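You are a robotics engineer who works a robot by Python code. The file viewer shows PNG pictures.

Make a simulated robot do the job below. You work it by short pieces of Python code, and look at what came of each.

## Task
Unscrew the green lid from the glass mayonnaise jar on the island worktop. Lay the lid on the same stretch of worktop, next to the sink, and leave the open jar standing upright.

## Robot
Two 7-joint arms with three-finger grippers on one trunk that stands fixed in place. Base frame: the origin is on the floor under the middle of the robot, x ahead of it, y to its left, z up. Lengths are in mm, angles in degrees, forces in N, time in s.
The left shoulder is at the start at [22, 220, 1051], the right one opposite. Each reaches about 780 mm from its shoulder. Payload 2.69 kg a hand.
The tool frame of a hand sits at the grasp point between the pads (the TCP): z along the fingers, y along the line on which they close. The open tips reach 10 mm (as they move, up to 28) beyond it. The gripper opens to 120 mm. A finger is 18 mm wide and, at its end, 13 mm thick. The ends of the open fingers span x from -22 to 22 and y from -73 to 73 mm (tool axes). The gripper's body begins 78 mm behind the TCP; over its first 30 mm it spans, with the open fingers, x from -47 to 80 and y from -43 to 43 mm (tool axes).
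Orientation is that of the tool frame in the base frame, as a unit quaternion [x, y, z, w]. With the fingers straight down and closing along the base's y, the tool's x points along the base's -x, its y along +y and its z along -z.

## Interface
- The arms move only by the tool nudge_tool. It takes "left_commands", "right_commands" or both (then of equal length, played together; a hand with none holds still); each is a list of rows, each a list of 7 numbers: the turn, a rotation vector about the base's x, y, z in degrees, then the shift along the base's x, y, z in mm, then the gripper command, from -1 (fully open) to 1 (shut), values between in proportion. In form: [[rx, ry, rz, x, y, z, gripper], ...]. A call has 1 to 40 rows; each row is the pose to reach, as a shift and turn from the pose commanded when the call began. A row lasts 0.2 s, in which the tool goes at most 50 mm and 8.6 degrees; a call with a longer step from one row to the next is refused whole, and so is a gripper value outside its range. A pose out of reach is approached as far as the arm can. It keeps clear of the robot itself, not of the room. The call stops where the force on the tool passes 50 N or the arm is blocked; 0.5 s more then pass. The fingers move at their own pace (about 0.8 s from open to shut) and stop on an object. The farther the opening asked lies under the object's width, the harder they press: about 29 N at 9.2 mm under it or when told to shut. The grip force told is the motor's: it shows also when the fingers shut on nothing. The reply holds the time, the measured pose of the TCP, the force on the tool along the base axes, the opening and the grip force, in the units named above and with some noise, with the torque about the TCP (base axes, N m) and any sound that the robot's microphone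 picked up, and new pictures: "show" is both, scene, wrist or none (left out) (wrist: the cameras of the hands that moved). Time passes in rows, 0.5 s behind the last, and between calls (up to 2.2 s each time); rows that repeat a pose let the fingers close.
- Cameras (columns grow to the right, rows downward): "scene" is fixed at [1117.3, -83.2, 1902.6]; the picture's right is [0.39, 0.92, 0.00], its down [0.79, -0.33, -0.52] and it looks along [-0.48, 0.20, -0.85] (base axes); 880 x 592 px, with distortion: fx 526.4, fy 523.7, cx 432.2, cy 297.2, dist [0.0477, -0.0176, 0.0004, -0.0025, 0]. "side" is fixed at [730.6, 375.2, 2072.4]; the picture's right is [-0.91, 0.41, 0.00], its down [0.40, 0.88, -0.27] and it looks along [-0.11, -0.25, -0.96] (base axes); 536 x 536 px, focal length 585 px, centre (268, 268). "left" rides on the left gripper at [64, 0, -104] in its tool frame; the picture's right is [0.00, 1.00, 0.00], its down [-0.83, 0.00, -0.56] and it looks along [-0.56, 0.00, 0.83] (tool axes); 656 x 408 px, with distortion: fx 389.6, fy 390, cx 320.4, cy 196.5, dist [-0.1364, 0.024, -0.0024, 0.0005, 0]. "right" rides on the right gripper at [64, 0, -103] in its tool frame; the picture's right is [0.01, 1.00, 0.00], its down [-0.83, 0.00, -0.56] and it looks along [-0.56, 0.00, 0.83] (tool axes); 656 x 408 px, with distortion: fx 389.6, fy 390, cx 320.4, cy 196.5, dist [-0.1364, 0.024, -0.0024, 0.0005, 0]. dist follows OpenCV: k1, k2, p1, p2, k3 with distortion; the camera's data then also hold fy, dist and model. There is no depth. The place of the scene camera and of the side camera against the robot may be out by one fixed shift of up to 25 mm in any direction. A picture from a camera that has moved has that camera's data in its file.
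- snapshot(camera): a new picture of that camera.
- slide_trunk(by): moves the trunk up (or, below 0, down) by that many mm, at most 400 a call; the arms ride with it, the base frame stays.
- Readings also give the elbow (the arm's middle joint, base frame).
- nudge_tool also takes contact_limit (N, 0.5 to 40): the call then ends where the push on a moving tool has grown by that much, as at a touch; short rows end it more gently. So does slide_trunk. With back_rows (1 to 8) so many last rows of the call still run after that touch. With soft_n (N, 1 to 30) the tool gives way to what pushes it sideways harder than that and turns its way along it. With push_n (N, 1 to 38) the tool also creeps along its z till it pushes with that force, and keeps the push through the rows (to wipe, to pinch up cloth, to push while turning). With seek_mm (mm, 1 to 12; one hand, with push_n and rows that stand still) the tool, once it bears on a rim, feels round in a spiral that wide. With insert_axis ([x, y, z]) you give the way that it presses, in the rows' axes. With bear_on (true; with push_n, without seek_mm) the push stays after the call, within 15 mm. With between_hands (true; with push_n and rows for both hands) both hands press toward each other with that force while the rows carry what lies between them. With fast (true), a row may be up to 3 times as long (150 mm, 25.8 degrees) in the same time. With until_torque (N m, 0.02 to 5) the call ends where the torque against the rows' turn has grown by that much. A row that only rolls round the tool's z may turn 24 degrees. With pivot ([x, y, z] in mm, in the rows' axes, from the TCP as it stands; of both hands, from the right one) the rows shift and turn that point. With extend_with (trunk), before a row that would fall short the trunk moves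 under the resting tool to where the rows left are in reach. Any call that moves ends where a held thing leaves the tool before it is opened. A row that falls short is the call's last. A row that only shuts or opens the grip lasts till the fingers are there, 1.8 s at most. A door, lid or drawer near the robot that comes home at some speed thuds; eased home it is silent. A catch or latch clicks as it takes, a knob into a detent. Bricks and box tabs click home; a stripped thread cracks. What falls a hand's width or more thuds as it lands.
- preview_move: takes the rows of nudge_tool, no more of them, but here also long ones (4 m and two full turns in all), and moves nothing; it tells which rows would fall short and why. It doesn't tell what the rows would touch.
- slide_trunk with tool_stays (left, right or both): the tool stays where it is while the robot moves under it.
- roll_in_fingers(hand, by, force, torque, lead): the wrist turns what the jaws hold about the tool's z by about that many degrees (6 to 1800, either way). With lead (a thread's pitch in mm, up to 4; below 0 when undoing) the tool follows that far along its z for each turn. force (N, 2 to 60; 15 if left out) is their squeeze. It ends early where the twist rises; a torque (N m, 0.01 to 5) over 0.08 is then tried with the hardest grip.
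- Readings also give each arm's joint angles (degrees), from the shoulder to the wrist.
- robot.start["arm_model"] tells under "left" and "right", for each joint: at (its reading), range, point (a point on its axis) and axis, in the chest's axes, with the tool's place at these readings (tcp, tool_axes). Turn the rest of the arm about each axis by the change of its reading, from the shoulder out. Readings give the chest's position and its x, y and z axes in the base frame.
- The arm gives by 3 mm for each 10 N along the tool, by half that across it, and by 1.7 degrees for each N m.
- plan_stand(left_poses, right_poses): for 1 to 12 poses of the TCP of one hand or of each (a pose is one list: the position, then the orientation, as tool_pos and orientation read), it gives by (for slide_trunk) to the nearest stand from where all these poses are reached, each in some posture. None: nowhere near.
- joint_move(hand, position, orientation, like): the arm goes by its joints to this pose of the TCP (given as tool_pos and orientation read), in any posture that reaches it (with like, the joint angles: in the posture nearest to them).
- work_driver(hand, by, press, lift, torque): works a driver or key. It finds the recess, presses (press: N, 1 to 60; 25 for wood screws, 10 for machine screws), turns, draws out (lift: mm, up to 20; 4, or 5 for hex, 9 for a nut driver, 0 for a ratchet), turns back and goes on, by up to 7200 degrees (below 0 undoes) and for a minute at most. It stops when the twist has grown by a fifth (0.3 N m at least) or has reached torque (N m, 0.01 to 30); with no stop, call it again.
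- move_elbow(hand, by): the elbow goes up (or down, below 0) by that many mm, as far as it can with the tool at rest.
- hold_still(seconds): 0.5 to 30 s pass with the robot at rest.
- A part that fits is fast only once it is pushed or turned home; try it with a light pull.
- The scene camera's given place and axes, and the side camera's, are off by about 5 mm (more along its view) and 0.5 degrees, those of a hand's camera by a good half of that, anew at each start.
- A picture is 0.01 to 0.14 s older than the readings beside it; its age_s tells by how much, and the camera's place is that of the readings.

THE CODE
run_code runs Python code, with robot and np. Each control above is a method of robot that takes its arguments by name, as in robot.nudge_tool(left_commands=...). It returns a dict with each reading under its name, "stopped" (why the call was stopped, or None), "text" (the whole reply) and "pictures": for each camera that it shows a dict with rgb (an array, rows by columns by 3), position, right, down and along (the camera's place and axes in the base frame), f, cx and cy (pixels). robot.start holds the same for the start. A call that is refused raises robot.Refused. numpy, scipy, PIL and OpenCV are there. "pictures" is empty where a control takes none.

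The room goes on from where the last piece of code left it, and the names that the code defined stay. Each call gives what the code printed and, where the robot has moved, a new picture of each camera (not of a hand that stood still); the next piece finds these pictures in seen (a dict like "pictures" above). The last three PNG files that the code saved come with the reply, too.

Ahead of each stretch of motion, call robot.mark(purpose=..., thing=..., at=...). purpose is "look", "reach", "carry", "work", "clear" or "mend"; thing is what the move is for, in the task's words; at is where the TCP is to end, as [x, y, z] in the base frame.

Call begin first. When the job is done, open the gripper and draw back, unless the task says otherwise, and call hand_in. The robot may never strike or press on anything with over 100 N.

Request:
begin()

```text
The code runs in /workdir/runs/start0.
time_s: 0.0
left_tool_pos: [292.7, 341.9, 1220.7]
left_orientation: [0.0, 1.0, 0.0, 0.0]
left_wrist_force: [-0.6, -0.2, 0.4]
left_moment: [0.04, 0.02, -0.01]
left_grip_width: 120.1
left_gripper_force: 0.0
left_joint angles: [169.6, -18.1, -72.5, 70.8, 32.2, -114.7, -56.1]
left_elbow: [149.8, 154.3, 1308.2]
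right_tool_pos: [279.7, 19.6, 1219.8]
right_orientation: [0.0, 1.0, 0.0, 0.0]
right_wrist_force: [0.6, -0.8, 0.0]
right_moment: [0.03, 0.0, -0.01]
right_grip_width: 119.9
right_gripper_force: 0.0
right_joint angles: [169.4, -2.9, 72.3, 53.4, -25.1, -113.6, 60.1]
right_elbow: [149.7, -179.4, 1309.7]
trunk travel left (down, up): [-413.0, 25.0]
chest position: [3.0, 0.7, 1055.4]
chest axes: [[0.9688, 0.0004, -0.2479], [-0.0004, 1.0, 0.0], [0.2479, 0.0001, 0.9688]]
at 0 s; pictures: scene, right, left, side
```

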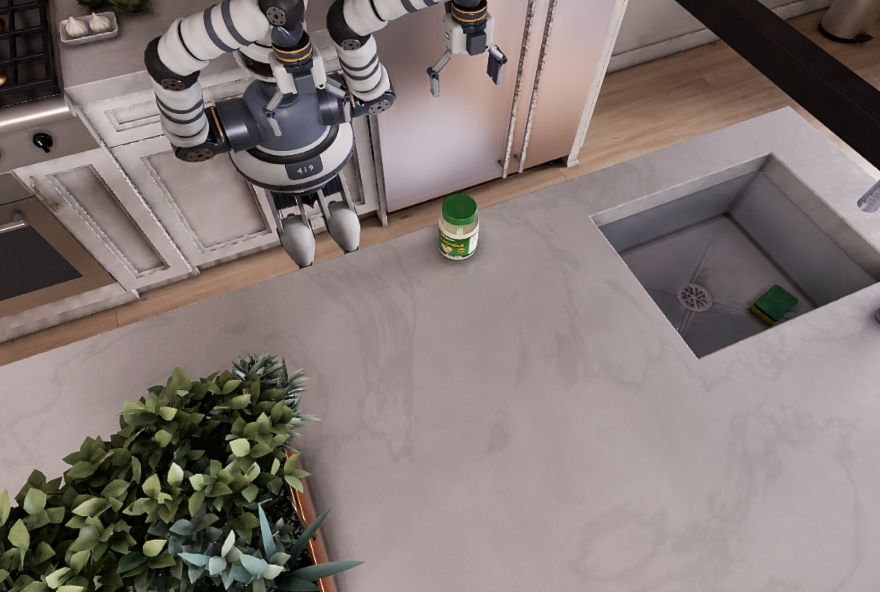

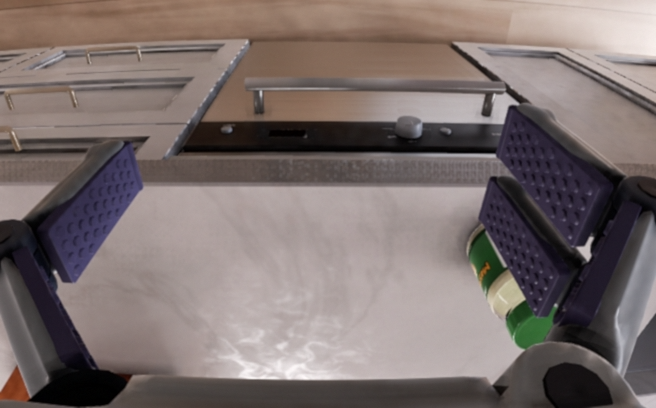

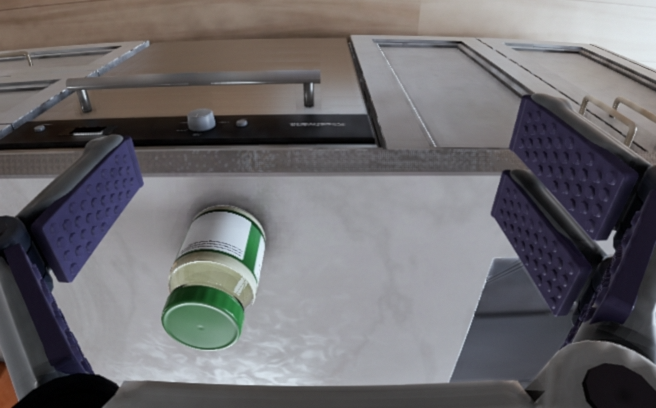

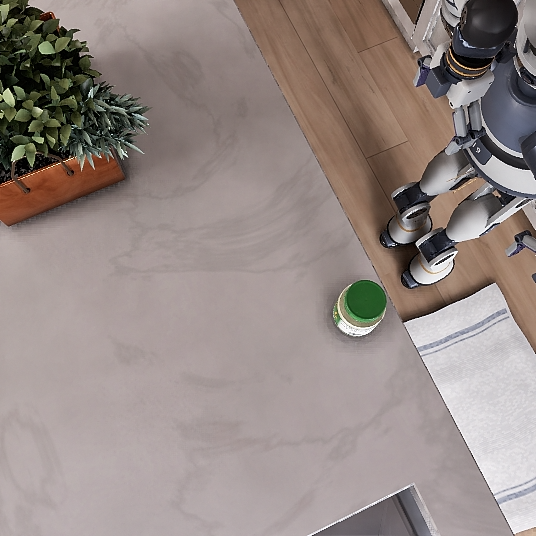

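```python
import cv2, json
from PIL import Image
S=robot.start
print(S.keys())
for k,p in S['pictures'].items():
    print(k,{a:(b if a!='rgb' else b.shape) for a,b in p.items()})
print(json.dumps(S['arm_model'],default=str))
def crop(p,box,s,name):
    im=Image.fromarray(p['rgb']).crop(box); im=im.resize((im.width*s,im.height*s),Image.BICUBIC); im.save(name)
P=S['pictures']
crop(P['scene'],(410,175,510,275),9,'a.png')
crop(P['left'],(140,185,300,365),5,'b.png')
crop(P['side'],(310,260,410,360),9,'c.png')
```

```text
dict_keys(['stopped', 'text', 'time_s', 'left_tool_pos', 'left_orientation', 'left_wrist_force', 'left_moment', 'left_grip_width', 'left_gripper_force', 'left_joint angles', 'left_elbow', 'right_tool_pos', 'right_orientation', 'right_wrist_force', 'right_moment', 'right_grip_width', 'right_gripper_force', 'right_joint angles', 'right_elbow', 'trunk travel left (down, up)', 'chest position', 'chest axes', 'pictures', 'arm_model'])
scene {'position': array([1117.3,  -83.2, 1902.6]), 'right': array([0.388 , 0.9217, 0.    ]), 'down': array([ 0.7858, -0.3308, -0.5225]), 'along': array([-0.4816,  0.2027, -0.8526]), 'f': 526.4, 'cx': 432.2, 'cy': 297.2, 'fy': 523.7, 'dist': array([ 0.0477, -0.0176,  0.0004, -0.0025,  0.    ]), 'model': 'radial', 'age_s': 0.045, 'rgb': (592, 880, 3)}
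right {'position': array([ 216.6,   19.5, 1323. ]), 'right': array([-3.9e-03,  1.0e+00, -3.0e-04]), 'down': array([0.8312, 0.0035, 0.556 ]), 'along': array([ 0.556 ,  0.0019, -0.8311]), 'f': 389.6, 'cx': 320.4, 'cy': 196.5, 'fy': 390.0, 'dist': array([-0.1364,  0.024 , -0.0024,  0.0005,  0.    ]), 'model': 'radial', 'age_s': 0.029, 'rgb': (408, 656, 3)}
left {'position': array([ 228.2,  342.3, 1322.9]), 'right': array([ 4.e-03,  1.e+00, -1.e-04]), 'down': array([ 0.8316, -0.0032,  0.5554]), 'along': array([ 0.5554, -0.0023, -0.8316]), 'f': 389.6, 'cx': 320.4, 'cy': 196.5, 'fy': 390.0, 'dist': array([-0.1364,  0.024 , -0.0024,  0.0005,  0.    ]), 'model': 'radial', 'age_s': 0.028, 'rgb': (408, 656, 3)}
side {'position': array([ 730.6,  375.2, 2072.4]), 'right': array([-0.9105,  0.4135,  0.    ]), 'down': array([ 0.3979,  0.8761, -0.2721]), 'along': array([-0.1125, -0.2477, -0.9623]), 'f': 585.4, 'cx': 268.0, 'cy': 268.0, 'age_s': 0.055, 'rgb': (536, 536, 3)}
{"left": {"at": [169.6, -18.06, -72.45, 70.83, 32.18, -114.71, -56.14], "range": [[-66.0, 170.0], [-23.0, 147.0], [-147.0, 147.0], [2.0, 144.0], [-164.0, 164.0], [-115.0, 115.0], [-172.0, 172.0]], "point": [[20.0, 154.2, 0.0], [20.0, 220.2, 0.0], [35.0, 193.1, 81.7], [79.9, 155.6, 279.0], [114.5, 203.8, 347.4], [185.2, 341.6, 444.3], [198.9, 341.6, 391.1]], "axis": [[0.0, -1.0, 0.0], [-0.9836, 0.0, 0.1806], [-0.1717, 0.3101, -0.9351], [-0.9209, 0.2866, 0.2641], [-0.3869, -0.7544, -0.5303], [0.8046, -0.5571, 0.2054], [-0.2474, -0.0001, 0.9689]], "slides": [false, false, false, false, false, false, false], "tcp": [239.8, 341.7, 230.8], "tool_axes": [[-0.9689, 0.0, -0.2474], [-0.0001, 1.0, 0.0001], [0.2474, 0.0001, -0.9689]]}, "right": {"at": [169.37, -2.94, 72.27, 53.42, -25.08, -113.58, 60.11], "range": [[-66.0, 170.0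], [-23.0, 147.0], [-147.0, 147.0], [2.0, 144.0], [-164.0, 164.0], [-115.0, 115.0], [-172.0, 172.0]], "point": [[20.0, -154.2, 0.0], [20.0, -220.2, 0.0], [36.1, -215.7, 85.7], [81.9, -178.3, 282.9], [110.7, -124.9, 350.1], [173.3, 20.3, 441.7], [187.0, 20.4, 388.4]], "axis": [[0.0, -1.0, 0.0], [0.9828, 0.0, -0.1845], [0.1843, 0.0514, 0.9815], [-0.9391, 0.3041, 0.1604], [0.3429, 0.7945, 0.5012], [0.8399, -0.4982, 0.2152], [0.2484, 0.0004, -0.9686]], "slides": [false, false, false, false, false, false, false], "tcp": [228.1, 20.4, 228.2], "tool_axes": [[-0.9686, -0.0002, -0.2484], [-0.0003, 1.0, 0.0003], [0.2484, 0.0004, -0.9686]]}}
at 0 s; pictures: a.png, b.png, c.png
```

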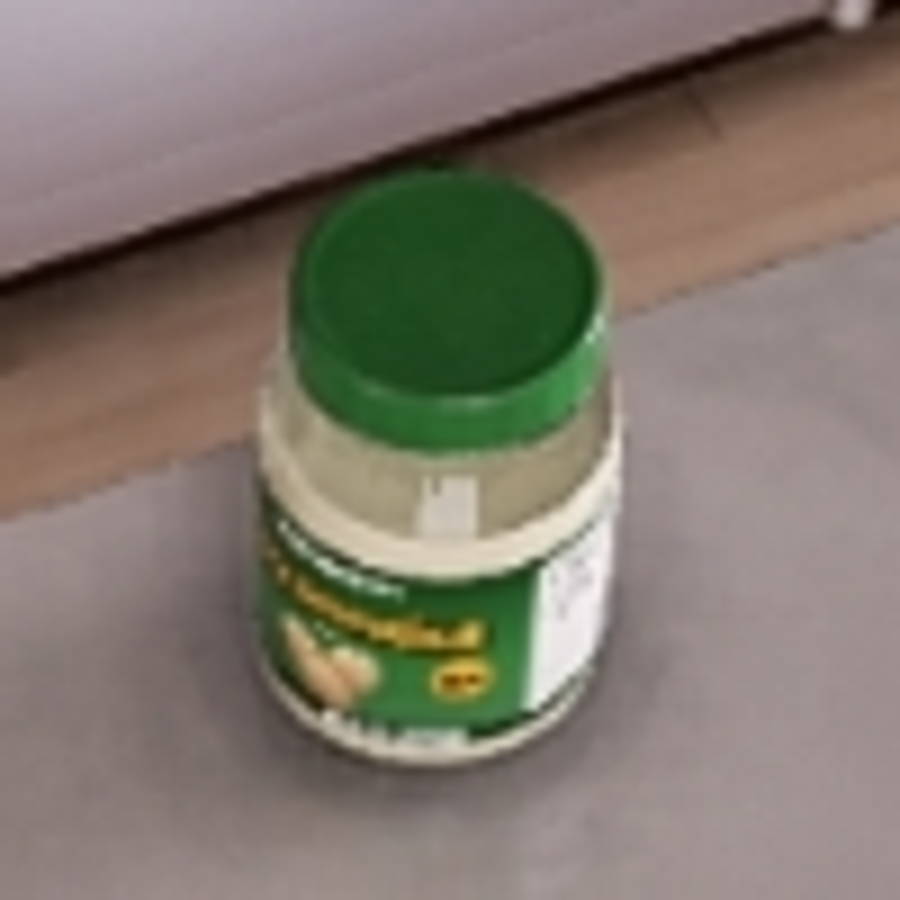

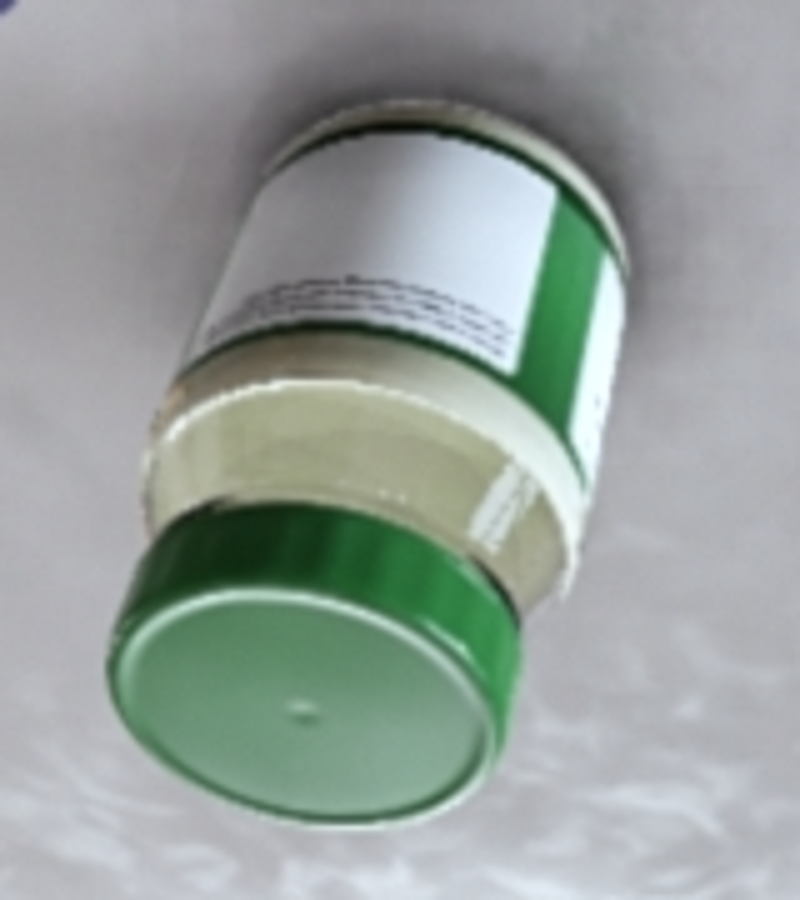

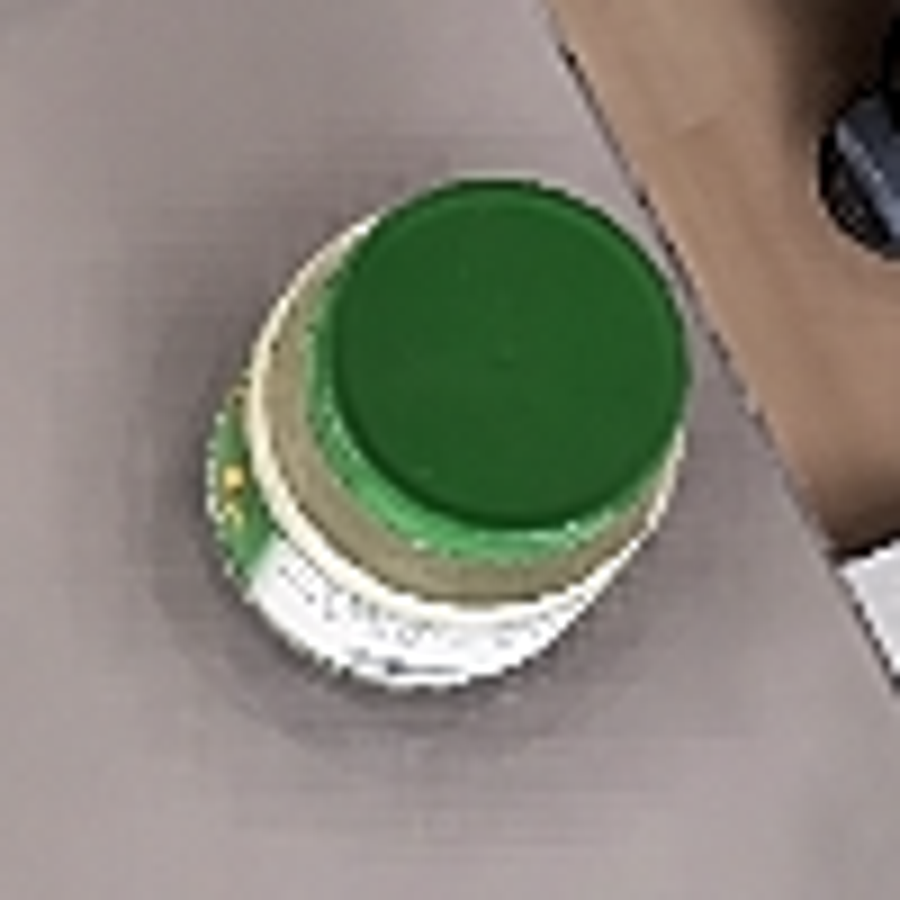

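```python
def K(p): return np.array([[p['f'],0,p['cx']],[0,p.get('fy',p['f']),p['cy']],[0,0,1.]])
def D(p): return np.array(p.get('dist',np.zeros(5)),float)
def Rm(p): return np.array([p['right'],p['down'],p['along']],float)
def ray(p,u,v):
    n=cv2.undistortPointsIter(np.array([[[u,v]]],float),K(p),D(p),None,None,(3,100,1e-9))[0,0]
    d=Rm(p).T@np.array([n[0],n[1],1.]); return np.array(p['position'],float),d/np.linalg.norm(d)
def proj(p,X):
    X=np.atleast_2d(np.array(X,float)); c=(X-p['position'])@Rm(p).T
    return cv2.projectPoints(c,np.zeros(3),np.zeros(3),K(p),D(p))[0][:,0]
def onz(p,u,v,z):
    o,d=ray(p,u,v); return o+d*(z-o[2])/d[2]
def tri(rs):
    A=sum(np.eye(3)-np.outer(d,d) for o,d in rs); b=sum((np.eye(3)-np.outer(d,d))@o for o,d in rs)
    X=np.linalg.solve(A,b); return X,[round(float(np.linalg.norm(np.cross(X-o,d))),1) for o,d in rs]
np.set_printoptions(precision=1,suppress=True)
rs=[ray(P['scene'],410+447/9-.5,175+283/9-.5),ray(P['left'],140+302/5-.5,185+712/5-.5),ray(P['side'],310+508/9-.5,260+353/9-.5)]
print(tri(rs)); print(tri([rs[0],rs[2]]),tri([rs[0],rs[1]]),tri([rs[1],rs[2]]))
crop(P['right'],(450,200,600,370),5,'a.png')
crop(P['scene'],(560,130,880,390),3,'b.png')
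crop(P['left'],(420,130,656,408),3,'c.png')
```

```text
(array([ 495.1,  240.1, 1115.8]), [5.6, 3.5, 6.3])
(array([ 486.4,  242.2, 1098.4]), [1.2, 1.2]) (array([ 499.7,  236.2, 1115.8]), [1.9, 1.9]) (array([ 492.5,  243.7, 1122. ]), [2.6, 2.6])
at 0 s; pictures: a.png, b.png, c.png
```

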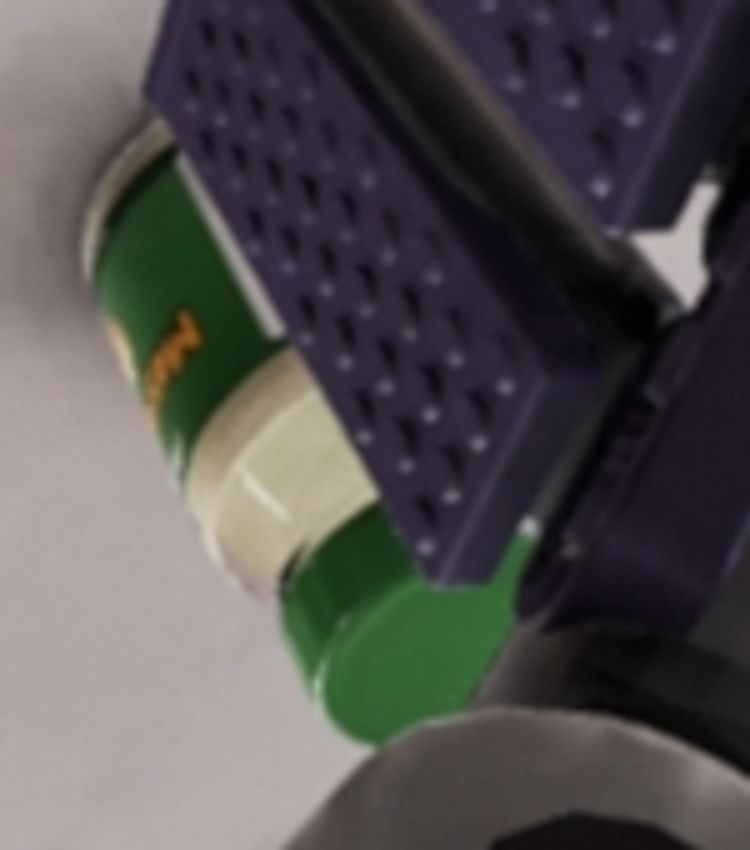

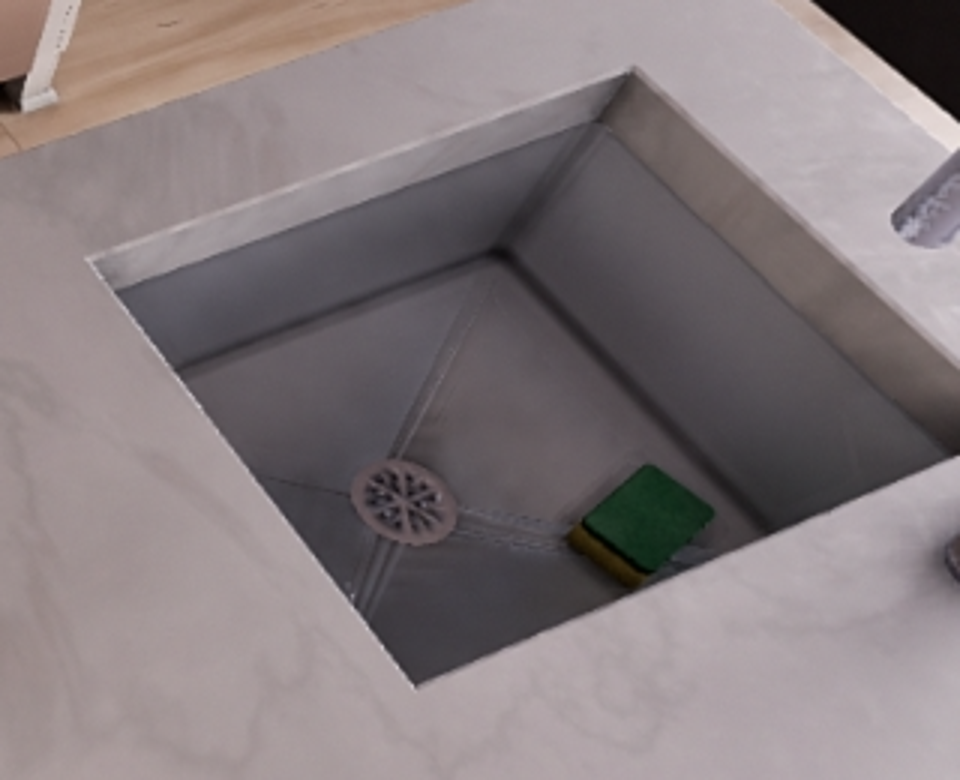

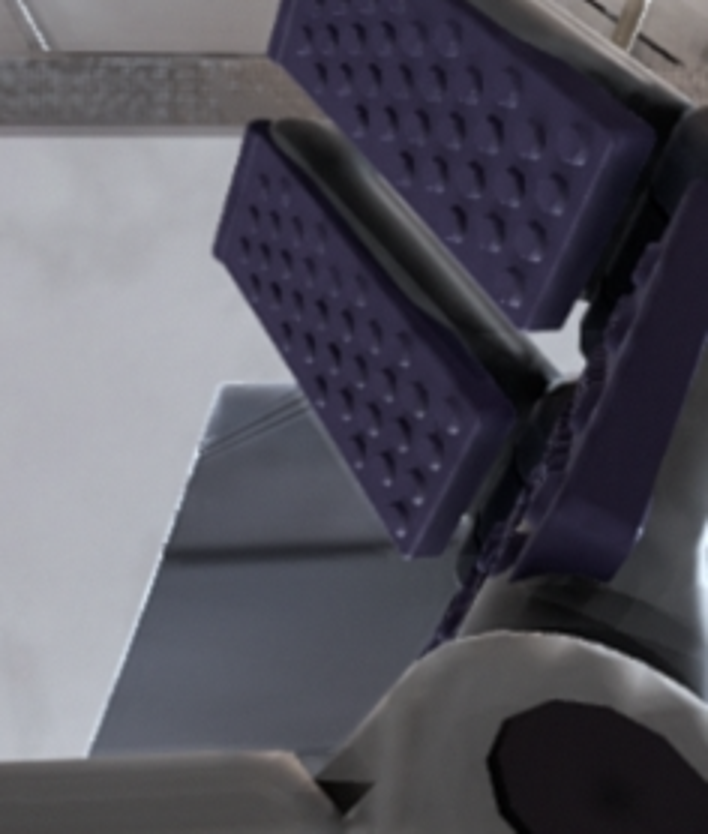

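```python
from scipy.optimize import least_squares
crop(P['side'],(390,465,450,525),12,'c.png')
rs=[ray(P['scene'],560+88/3-.5,130+260/3-.5),ray(P['left'],420+220/3-.5,130+383/3-.5),ray(P['side'],413.3,483.5)]
print(tri(rs)); print(tri([rs[0],rs[2]]),tri([rs[0],rs[1]]),tri([rs[1],rs[2]]))
def c2(box,s,pts): return np.array([[box[0]+(x+.5)/s-.5,box[1]+(y+.5)/s-.5] for x,y in pts])
# lid top outer rim points
top={'left':c2((140,185),5,[(108,672),(120,722),(170,776),(250,814),(340,829),(420,818),(478,786),(502,735),(478,680),(420,632),(340,598),(260,587),(180,597),(130,627)]),
 'right':c2((450,200),5,[(316,690),(330,725),(365,745),(326,645),(365,603),(410,573)]),
 'scene':c2((410,175),9,[(290,290),(310,228),(370,182),(450,166),(530,186),(590,235),(606,290),(585,345),(520,392),(450,402),(370,388),(312,345)]),
 'side':c2((310,260),9,[(327,340),(350,255),(410,198),(495,177),(590,203),(660,265),(692,360),(665,450),(600,512),(520,530),(430,507),(355,440)])}
lbot={'left':c2((140,185),5,[(150,545),(200,508),(270,498),(350,508),(430,540),(490,585),(520,630)]),
 'right':c2((450,200),5,[(282,600),(300,565),(340,527),(378,503)]),
 'scene':c2((410,175),9,[(300,385),(350,430),(440,453),(530,440),(590,400)]),
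 'side':c2((310,260),9,[(308,390),(340,480),(410,540),(490,562),(570,548)])}
base={'left':c2((140,185),5,[(280,155),(330,115),(410,98),(500,115),(570,160),(618,225)]),
 'right':c2((450,200),5,[(85,245),(97,195),(125,150),(155,120)]),
 'scene':c2((410,175),9,[(270,670),(320,732),(420,768),(520,745),(585,690)]),
 'side':c2((310,260),9,[(205,500),(230,580),(290,648),(400,688),(480,678)])}
def cres(p,pts,c,r,z):
    return np.array([np.linalg.norm(onz(p,u,v,z)[:2]-c)-r for u,v in pts])
def sh(p,s):
    q=dict(p); q['position']=np.array(p['position'])+s; return q
def res(x):
    c=x[:2]; rl,zt,zb,rb,z0=x[2:7]; s=x[7:10]; out=[]
    cams={'left':sh(P['left'],x[10:13]),'right':sh(P['right'],x[13:16]),'scene':sh(P['scene'],s+x[16:19]),'side':sh(P['side'],s+x[19:22])}
    for k,p in cams.items():
        out+= [cres(p,top[k],c,rl,zt),cres(p,lbot[k],c,rl,zb),cres(p,base[k],c,rb,z0)]
    rs=[ray(cams['scene'],560+88/3-.5,130+260/3-.5),ray(cams['left'],420+220/3-.5,130+383/3-.5),ray(cams['side'],413.3,483.5)]
    X=np.array([x[22],x[23],z0-3])
    for o,d in rs: out.append(np.cross(X-o,d)/2)
    out+=[s/15,x[10:16]/2.5,x[16:22]/8]
    return np.concatenate(out)
x0=np.r_[495,240,32,1115,1095,40,990,np.zeros(15),560,550]
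r=least_squares(res,x0); print(r.x, np.sqrt(np.mean(r.fun**2)))
print(np.sqrt(np.diag(np.linalg.inv(r.jac.T@r.jac))))
fit=r.x
```

```text
(array([537.2, 549.3, 986.6]), [5.7, 3.9, 7.6])
(array([528.5, 557.9, 966.8]), [3.0, 3.0]) (array([538.8, 544.3, 988. ]), [2.4, 2.4]) (array([537.1, 551. , 990.3]), [5.2, 5.2])
[ 505.   235.2   34.5 1112.2 1094.2   41.8  985.8   12.7   -6.6    3.6
    1.1   -1.7   -1.7   -1.5    1.9    1.6    2.9    1.7    5.5    0.7
   -3.6   -4.5  546.   547.1] 0.7642703120595605
[2.9 1.9 0.3 2.6 2.7 0.6 3.5 7.5 5.6 7.7 2.  2.2 1.9 2.  2.2 1.9 5.9 5.7
 5.8 5.5 5.6 6.1 3.4 3.7]
at 0 s; pictures: c.png
```

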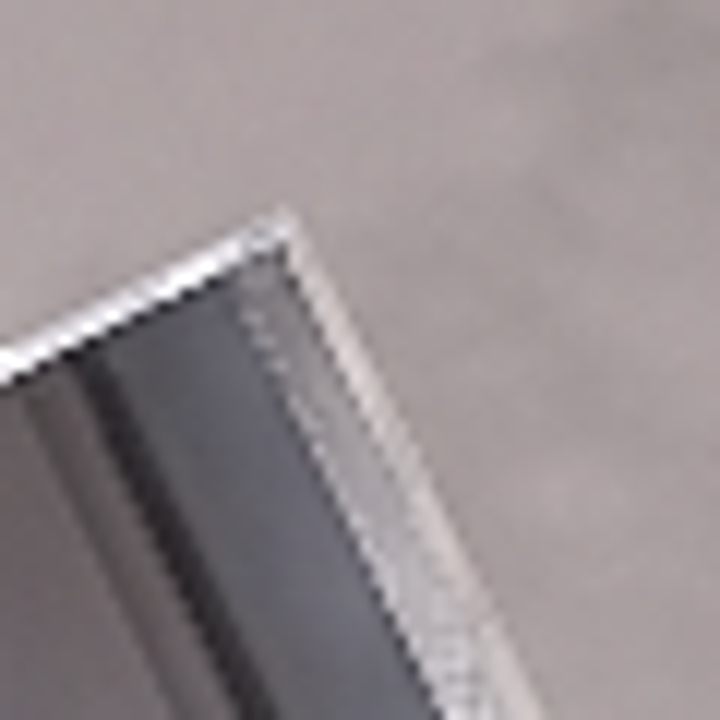

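```python
from scipy.spatial.transform import Rotation as Rot
cams={'left':sh(P['left'],fit[10:13]),'right':sh(P['right'],fit[13:16]),'scene':sh(P['scene'],fit[7:10]+fit[16:19]),'side':sh(P['side'],fit[7:10]+fit[19:22])}
print('edge',onz(cams['left'],320,176,983),onz(cams['right'],320,186,983),onz(cams['side'],404,322,983),onz(cams['side'],235,0,983),onz(cams['scene'],568,180,983))
print('sink',onz(cams['scene'],698.5,359,983),onz(cams['scene'],772,152,983))
print('planter',onz(cams['side'],127,178,983),onz(cams['side'],5,225,983))
def frame(z,y):
    z=np.array(z,float); z/=np.linalg.norm(z); y=np.array(y,float); y-=z*(y@z); y/=np.linalg.norm(y)
    return Rot.from_matrix(np.c_[np.cross(y,z),y,z])
def down(yaw): return Rot.from_euler('z',yaw,degrees=True)*Rot.from_quat([0,1,0,0])
def pose(p,R): return [float(a) for a in list(p)+list(R.as_quat())]
for yaw in (-90,-45,0,45,90,180):
    r=robot.plan_stand(left_poses=[pose([505,235,1105],down(yaw))]); print(yaw,r['text'])
print(robot.preview_move(left_commands=[[0,0,0,505-292.7,235-341.9,1105-1220.7,-1]])['text'])
```

```text
edge [430.3 339.4 983. ] [430.6  21.7 983. ] [427.2 286.9 983. ] [ 427.8 -508.3  983. ] [430.1 559.8 983. ]
sink [934.7 548.9 983. ] [ 545.2 1063.3  983. ]
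planter [ 798. -205.  983.] [1052.8 -210.1  983. ]
-90 by: None
-45 by: None
0 by: None
45 by: None
90 by: None
180 by: None
every row is in reach
at 0 s; pictures: scene, side
```

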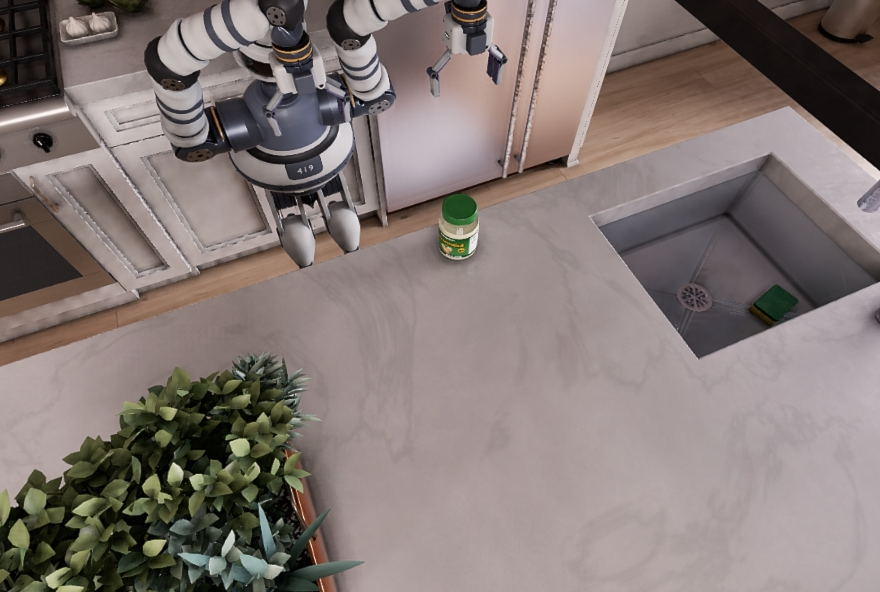

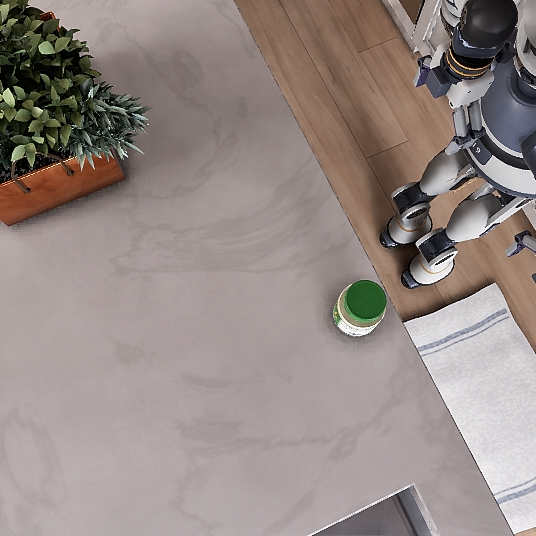

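```python
AM=S['arm_model']
def chest(rd): return np.array(rd['chest position'],float), np.array(rd['chest axes'],float).T
def fk(hand,q,ch):
    m=AM[hand]; R=np.eye(3); t=np.zeros(3); pts=[]
    for i in range(7):
        a=np.array(m['axis'][i]); a=a/np.linalg.norm(a); p=np.array(m['point'][i])
        pts.append(R@p+t)
        Ri=Rot.from_rotvec(a*np.radians(q[i]-m['at'][i])).as_matrix()
        t=R@(p-Ri@p)+t; R=R@Ri
    c,C=ch
    return C@(R@np.array(m['tcp'])+t)+c, C@R@np.array(m['tool_axes']).T, np.array([C@p+c for p in pts])
CH=chest(S)
print(fk('left',S['left_joint angles'],CH)); print(fk('right',S['right_joint angles'],CH))
def ik(hand,p,R,q0,ch,wq=0.02):
    lo,hi=np.array(AM[hand]['range']).T; q0=np.clip(q0,lo+.01,hi-.01)
    def f(q):
        a,B,_=fk(hand,q,ch); return np.r_[a-p,Rot.from_matrix(B@R.as_matrix().T).as_rotvec()*200,wq*(q-q0)]
    r=least_squares(f,q0,bounds=(lo,hi)); return r.x,np.linalg.norm(r.fun[:3]),np.degrees(np.linalg.norm(r.fun[3:6])/200)
for z in (1105,1120,1135,1150):
    print(z,ik('left',np.array([505,235,z]),down(0),np.array(S['left_joint angles']),CH))
L0=np.array(S['left_tool_pos']); R0=np.array(S['right_tool_pos'])
for z in (1105,1115,1125,1135,1150):
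    print(z,robot.preview_move(left_commands=[[0,0,0,505-L0[0],235-L0[1],z-L0[2],-1]])['text'])
for x in (420,440,460,480,490):
    print(x,robot.plan_stand(left_poses=[pose([x,235,1105],down(0))])['text'])
```

```text
(array([ 292.4,  342.5, 1219.8]), array([[-1., -0.,  0.],
       [-0.,  1.,  0.],
       [-0.,  0., -1.]]), array([[  22.3,  154.9, 1050.4],
       [  22.3,  220.9, 1050.4],
       [  57.1,  193.8, 1125.9],
       [ 149.5,  156.2, 1305.9],
       [ 199.9,  204.3, 1363.6],
       [ 292.3,  342.1, 1440.2],
       [ 292.4,  342.1, 1385.3]]))
(array([ 280.5,   21. , 1220.3]), array([[-1., -0.,  0.],
       [-0.,  1.,  0.],
       [-0.,  0., -1.]]), array([[  22.4, -153.5, 1050.4],
       [  22.5, -219.5, 1050.4],
       [  59.3, -215. , 1129.5],
       [ 152.4, -177.7, 1309.3],
       [ 196.9, -124.4, 1367.3],
       [ 280.2,   20.8, 1440.8],
       [ 280.3,   20.9, 1385.7]]))
1105 (array([ 141.6,  -10.8,  -58. ,   29.9,   51.8, -110.6,  -15.7]), np.float64(0.035742183405481145), np.float64(0.009733073217582901))
1120 (array([ 140.6,   -4. ,  -45.8,   15.6,   42.1, -115. ,   -8. ]), np.float64(0.4102618193584023), np.float64(0.11718647570921942))
1135 (array([ 142.6,   -1.3,  -25. ,   13.2,   22.7, -115. ,   -4.8]), np.float64(4.385187687907497), np.float64(1.2199069254836667))
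1150 (array([ 144.4,   -0.4,  -16.7,   13.2,   14.8, -115. ,   -3.7]), np.float64(8.701683299566108), np.float64(2.412358013247073))
1105 every row is in reach
1115 every row is in reach
1125 left hand would fall short: row 1 (row 1: joint 6 at its end (1 is at the shoulder); short by 4.0 mm and 0.0 degrees; another posture of the arm reaches the last pose; with extend_with the robot looks for a place from which the rows are in reach)
1135 left hand would fall short: row 1 (row 1: joint 6 at its end (1 is at the shoulder); short by 16.0 mm and 0.0 degrees; no clear posture reaches the last pose from here; it does with the tool turned by [0.0, -15.0, 0.0] degrees about the base axes; with extend_with the robot looks for a place from which the rows are in reach)
1150 left hand would fall short: row 1 (row 1: joint 6 at its end (1 is at the shoulder); short by 34.0 mm and 0.0 degrees; no clear posture reaches the last pose from here; it does with the tool turned by [21.0, -21.0, 0.0] degrees about the base axes; with extend_with the robot looks for a place from which the rows are in reach)
420 by: 0.0
440 by: 0.0
460 by: 0.0
480 by: 0.0
490 by: None
at 0 s; pictures: scene, side
```

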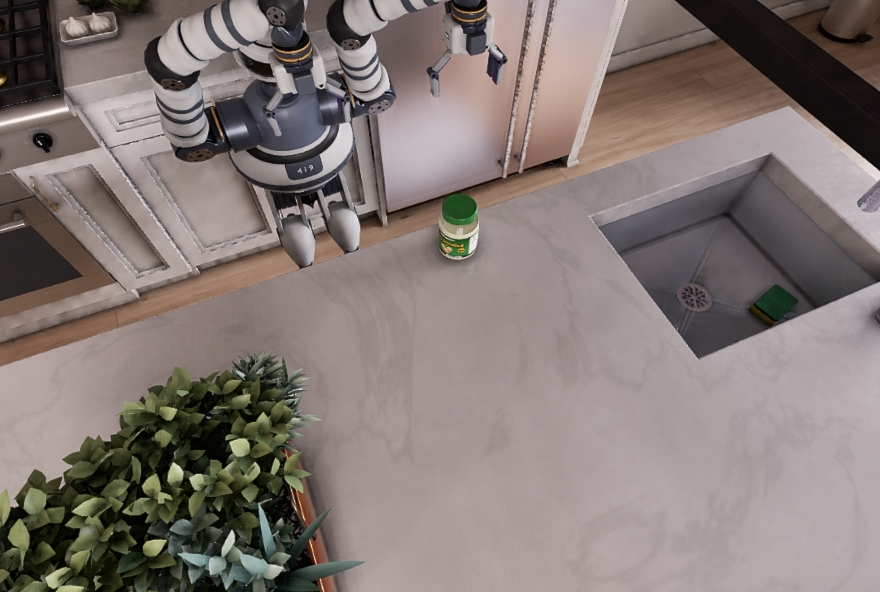

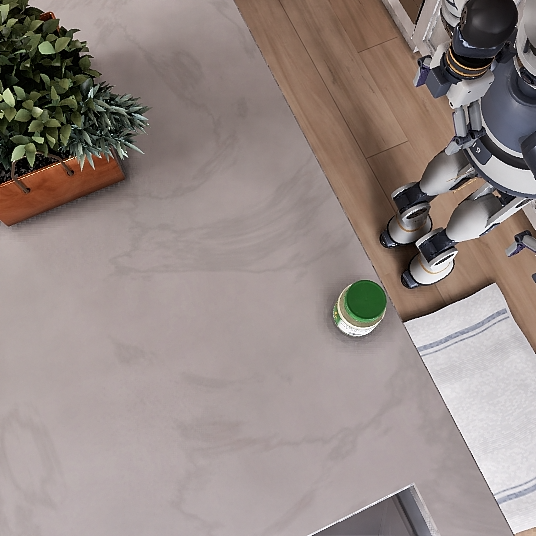

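```python
import io,contextlib
for p in [(480,440),(490,450),(490,470),(490,490),(500,480),(520,470),(540,470),(560,470),(600,450)]:
    print(p,robot.plan_stand(left_poses=[pose([p[0],p[1],1006],down(0))])['text'],'|',robot.preview_move(left_commands=[[0,0,0,p[0]-L0[0],p[1]-L0[1],1006-L0[2],-1]])['text'][:260])
def side(az,pitch,up=True):
    a,b=np.radians(az),np.radians(pitch)
    z=np.array([np.cos(a)*np.cos(b),np.sin(a)*np.cos(b),-np.sin(b)]); y=np.array([np.sin(a),-np.cos(a),0])
    return frame(z,y if up else -y)
print(side(45,10).as_matrix())
Rr0=Rot.from_quat(S['right_orientation'])
for az in (30,45,60,75,90):
    R=side(az,10); rv=np.degrees((R*Rr0.inv()).as_rotvec())
    print(az,rv,robot.plan_stand(right_poses=[pose([505,235,1040],R)])['text'],robot.preview_move(right_commands=[list(rv)+list(np.array([505,235,1040])-R0)+[-1]])['text'][:300])
def circ(c,r,z,n=60): 
    t=np.linspace(0,2*np.pi,n); return np.c_[c[0]+r*np.cos(t),c[1]+r*np.sin(t),np.full(n,z)]
def overlay(p,box,s,curves,name):
    im=np.array(Image.fromarray(p['rgb']).crop(box).resize(((box[2]-box[0])*s,(box[3]-box[1])*s),Image.BICUBIC))
    for X in curves:
        for u,v in (proj(p,X)-box[:2]+.5)*s-.5: cv2.circle(im,(int(round(u)),int(round(v))),1,(255,0,0),-1)
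    Image.fromarray(im).save(name)
c=fit[:2]
cur=[circ(c,34.5,1112.2),circ(c,34.5,1094.2),circ(c,42,986),circ(c,42,1060),circ(c,42,1075)]
overlay(cams['left'],(140,185,300,365),5,cur,'a.png'); overlay(cams['scene'],(410,175,510,275),9,cur,'b.png')
```

```text
(480, 440) by: None | every row is in reach
(490, 450) by: None | every row is in reach
(490, 470) by: None | every row is in reach
(490, 490) by: None | left hand would fall short: row 1 (row 1: the arm is stretched; short by 5.0 mm and 0.0 degrees; no clear posture reaches the last pose from here; it does with the tool turned by [11.0, -11.0, 0.0] degrees about the base axes; with extend_with the robot looks 
(500, 480) by: None | left hand would fall short: row 1 (row 1: the arm is stretched; short by 11.0 mm and 0.0 degrees; no clear posture reaches the last pose from here; it does with the tool turned by [11.0, -11.0, 0.0] degrees about the base axes; with extend_with the robot looks
(520, 470) by: None | left hand would fall short: row 1 (row 1: the arm is stretched; short by 36.0 mm and 0.0 degrees; no clear posture reaches the last pose from here; it does with the tool turned by [21.0, -21.0, 0.0] degrees about the base axes; with extend_with the robot looks
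(540, 470) by: None | left hand would fall short: row 1 (row 1: the arm is stretched; short by 65.0 mm and 0.0 degrees; no clear posture reaches the last pose from here; it does with the tool turned by [21.0, -21.0, 0.0] degrees about the base axes; with extend_with the robot looks
(560, 470) by: None | left hand would fall short: row 1 (row 1: the arm is stretched; short by 96.0 mm and 0.0 degrees; no clear posture reaches the last pose from here; it does with the tool turned by [21.0, -21.0, 0.0] degrees about the base axes; with extend_with the robot looks
(600, 450) by: None | left hand would fall short: row 1 (row 1: joint 6 at its end (1 is at the shoulder); short by 140.0 mm and 0.0 degrees; no clear posture reaches the last pose from here; with extend_with the robot looks for a place from which the rows are in reach)
[[ 0.1  0.7  0.7]
 [ 0.1 -0.7  0.7]
 [ 1.  -0.  -0.2]]
30 [  99.5   26.7 -118.6] by: 0.0 every row is in reach
45 [  90.6   37.5 -108. ] by: 0.0 every row is in reach
60 [ 81.3  47.  -96.9] by: -100.0 every row is in reach
75 [ 71.7  55.  -85.5] by: -100.0 every row is in reach
90 [ 61.9  61.9 -73.7] by: -100.0 every row is in reach
at 0 s; pictures: scene, side, a.png, b.png
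```

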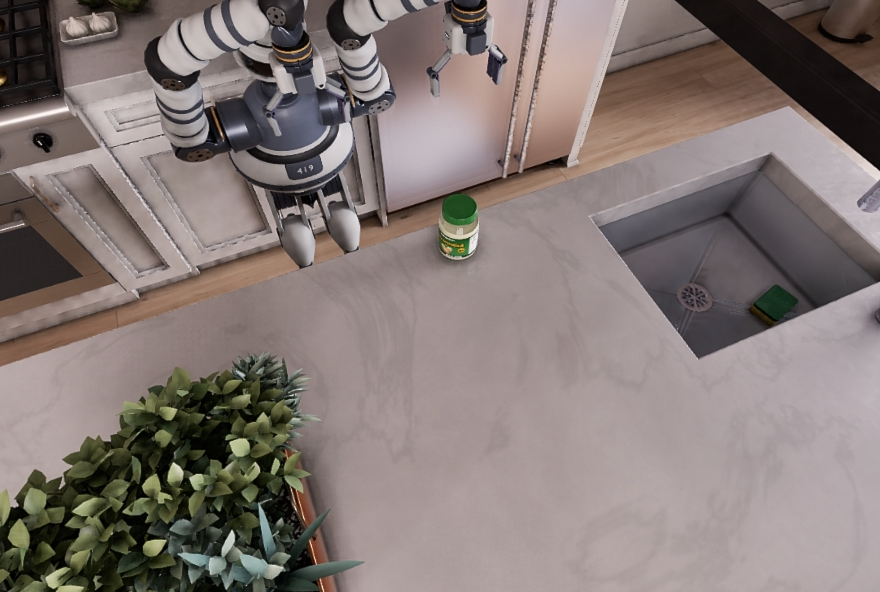

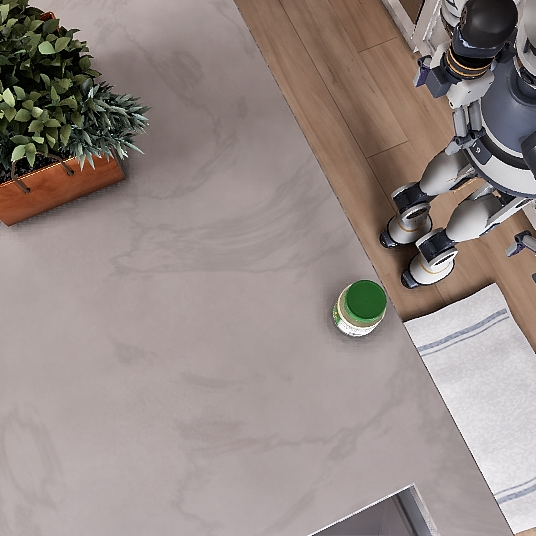

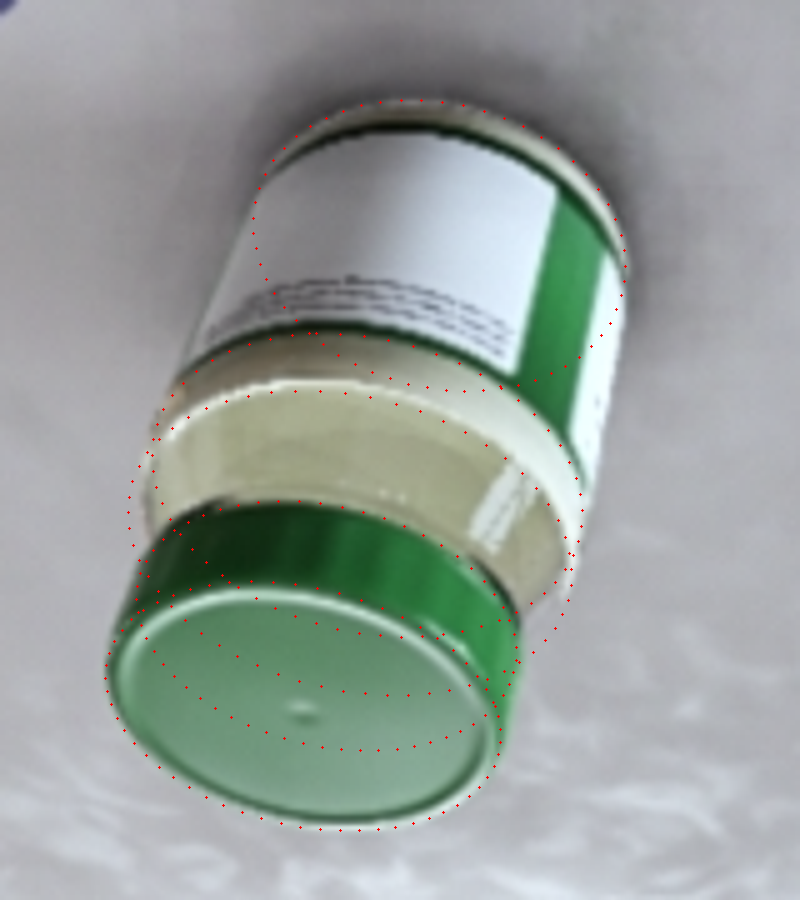

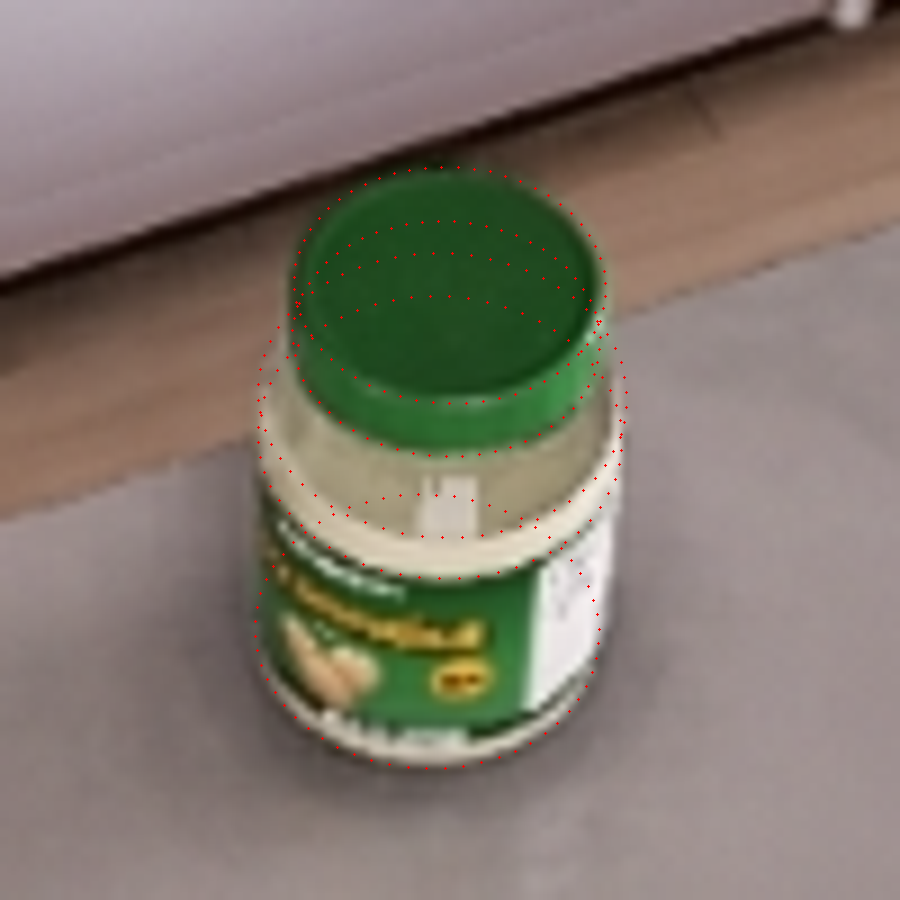

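```python
def ps(p,R): return robot.plan_stand(left_poses=[pose(p,R)])['by']
Rup=frame([0,0,1],[0,1,0]); Rf=frame([1,0,0],[0,-1,0])
print('up',[(z,ps([100,220,z],Rup)) for z in range(1780,1880,10)])
for z in (1076,1051,950,850,750,650):
    print(z,[(x,ps([x,220,z],Rf)) for x in range(760,900,15)])
print([(z,ps([480,235,z],down(0))) for z in range(1100,1170,10)])
print([(z,ps([440,235,z],down(0))) for z in range(1130,1230,10)])
```

```text
up [(1780, 0.0), (1790, 0.0), (1800, 0.0), (1810, None), (1820, None), (1830, None), (1840, None), (1850, None), (1860, None), (1870, None)]
1076 [(760, -100.0), (775, -100.0), (790, -100.0), (805, None), (820, None), (835, None), (850, None), (865, None), (880, None), (895, None)]
1051 [(760, -100.0), (775, -100.0), (790, -100.0), (805, None), (820, None), (835, None), (850, None), (865, None), (880, None), (895, None)]
950 [(760, -100.0), (775, -200.0), (790, -200.0), (805, -200.0), (820, None), (835, None), (850, None), (865, None), (880, None), (895, None)]
850 [(760, -300.0), (775, -300.0), (790, -300.0), (805, -300.0), (820, -300.0), (835, -300.0), (850, None), (865, None), (880, None), (895, None)]
750 [(760, -300.0), (775, -300.0), (790, -400.0), (805, -400.0), (820, -400.0), (835, -400.0), (850, -400.0), (865, -400.0), (880, None), (895, None)]
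650 [(760, -300.0), (775, -400.0), (790, -400.0), (805, -400.0), (820, -400.0), (835, -400.0), (850, -400.0), (865, -400.0), (880, -400.0), (895, None)]
[(1100, 0.0), (1110, None), (1120, None), (1130, None), (1140, None), (1150, None), (1160, None)]
[(1130, 0.0), (1140, 0.0), (1150, 0.0), (1160, 0.0), (1170, None), (1180, None), (1190, None), (1200, None), (1210, None), (1220, None)]
at 0 s; pictures: scene, side
```

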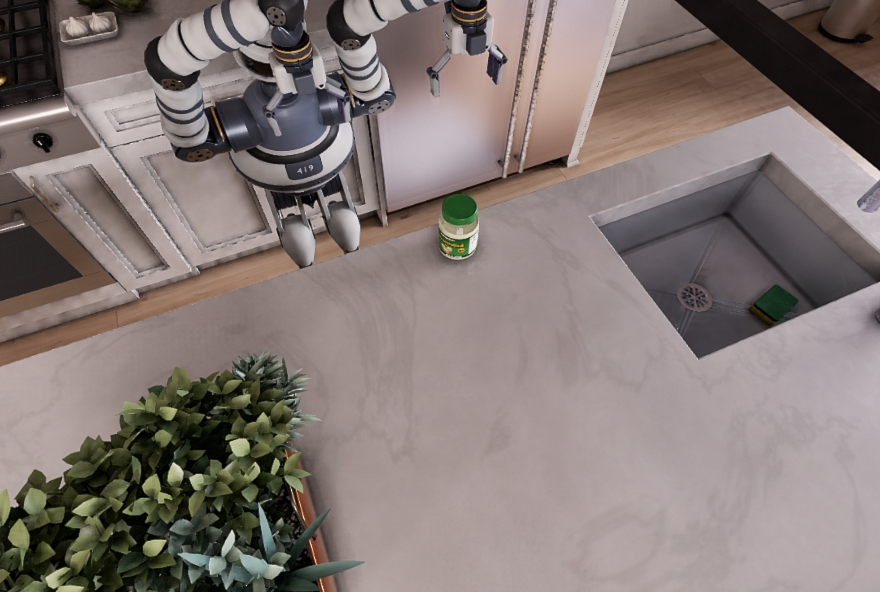

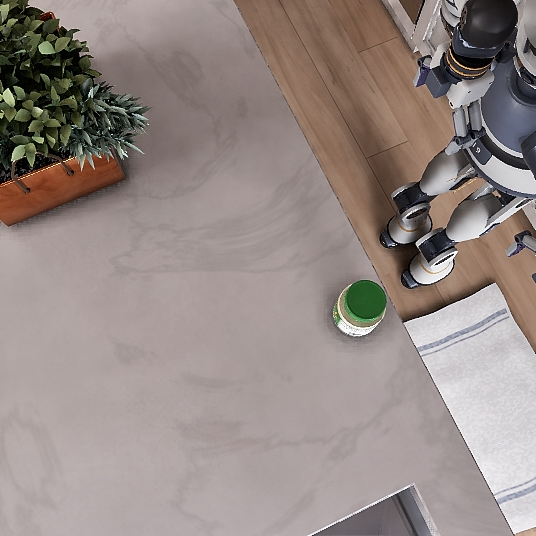

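```python
cmd={'left':[L0.copy(),Rot.from_quat(S['left_orientation'])],'right':[R0.copy(),Rot.from_quat(S['right_orientation'])]}
def gcmd(w): return float(np.clip(1-w/60.,-1,1))
def ease(n,a=0.2):
    t=(np.arange(n)+.5)/n; v=np.minimum(1,np.minimum(t,1-t)/a); v=np.maximum(v,.15); s=np.cumsum(v); return s/s[-1]
def row(hand,p,R,g):
    p0,Rc=cmd[hand]; return [float(a) for a in list(np.degrees((R*Rc.inv()).as_rotvec()))+list(np.array(p)-p0)+[g]]
def slerp(Ra,Rb,s): return Rot.from_rotvec((Rb*Ra.inv()).as_rotvec()*s)*Ra
def bez(P,s):
    P=[np.array(p,float) for p in P]
    while len(P)>1: P=[a*(1-s)+b*s for a,b in zip(P,P[1:])]
    return P[0]
def steps(rows):
    r=np.vstack([np.zeros(7),rows]); RR=Rot.from_rotvec(np.radians(r[:,:3]))
    return np.linalg.norm(np.diff(r[:,3:6],axis=0),axis=1).max(), np.degrees((RR[1:]*RR[:-1].inv()).magnitude()).max()
for x in (470,475,480):
    print(x,[(z,robot.preview_move(left_commands=[row('left',[x,235,z],down(-130),-1)])['text'][:22]) for z in (1140,1150,1155,1160,1165)])
for z in (1121,1145): print(z,ik('left',np.array([475,235,z]),down(0),np.array(S['left_joint angles']),CH))
RG=side(42,4); zg=RG.as_matrix()[:,2]
Jg=np.array([505,235,1042.]); pre=Jg-zg*85
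ss=ease(23)
rr=[row('right',bez([R0,[330,60,1130],pre-zg*50,pre],s),slerp(cmd['right'][1],RG,s),-1) for s in ss]
ll=[row('left',bez([L0,[445,250,1172]],s),down(-125*s),gcmd(120-25*s)) for s in ss]
print(steps(rr),steps(ll),pre)
pv=robot.preview_move(left_commands=ll,right_commands=rr); print(pv)
q=np.array(S['right_joint angles'])
for s in ss[1::3]:
    q,e1,e2=ik('right',bez([R0,[330,60,1130],pre-zg*50,pre],s),slerp(cmd['right'][1],RG,s),q,CH); print(round(s,2),q,round(e1,1),fk('right',q,CH)[2][[3,5]].ravel())
```

```text
470 [(1140, 'every row is in reach'), (1150, 'every row is in reach'), (1155, 'every row is in reach'), (1160, 'every row is in reach'), (1165, 'every row is in reach')]
475 [(1140, 'every row is in reach'), (1150, 'every row is in reach'), (1155, 'every row is in reach'), (1160, 'every row is in reach'), (1165, 'every row is in reach')]
480 [(1140, 'every row is in reach'), (1150, 'every row is in reach'), (1155, 'every row is in reach'), (1160, 'every row is in reach'), (1165, 'left hand would fall s')]
1121 (array([ 147.7,  -17.7,  -60.3,   45.6,   51.1, -109.3,  -23.6]), np.float64(0.012749024883390291), np.float64(0.003251095061870912))
1145 (array([ 147.5,  -12.9,  -59.6,   34.5,   51. , -114.5,  -18.7]), np.float64(0.02606622778225404), np.float64(0.006747795941352275))
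(np.float64(18.549799279946246), np.float64(8.079503852726598)) (np.float64(9.959557606450398), np.float64(6.750410894576218)) [ 442.   178.3 1047.9]
{'stopped': None, 'text': 'every row is in reach', 'every row is in reach': '', 'pictures': {}}
0.03 [ 168.8   -0.9   71.8   56.6  -23.7 -110.2   63.3] 0.0 [ 155.8 -188.  1309.   287.1   12.9 1433.1]
0.15 [165.9   6.5  69.   68.6 -18.7 -93.   75.6] 0.0 [ 170.6 -226.2 1302.7  317.1  -17.8 1392.8]
0.31 [162.8  14.5  64.5  84.1 -14.2 -67.3  87.9] 0.0 [ 183.7 -267.6 1289.8  340.3  -50.6 1327.3]
0.47 [159.8  19.   59.7  98.1  -9.8 -38.7  97.1] 0.0 [ 194.9 -290.9 1275.8  344.7  -67.2 1253.3]
0.64 [154.8  19.   57.3 109.1  -3.7  -8.  103.7] 0.0 [ 214.6 -291.5 1259.   333.1  -62.  1179.4]
0.8 [145.6  14.8  60.1 115.    1.3  23.  110.8] 0.0 [ 248.2 -270.  1229.6  310.8  -33.3 1115.3]
0.94 [136.9   6.8  64.4 114.3   5.4  49.2 119.2] 0.0 [ 275.3 -228.7 1197.4  287.1   11.2 1073.5]
1.0 [134.    3.2  66.2 112.5   7.4  57.8 122.4] 0.0 [ 282.  -210.  1185.2  278.6   31.1 1063.3]
at 0 s; pictures: scene, side
```

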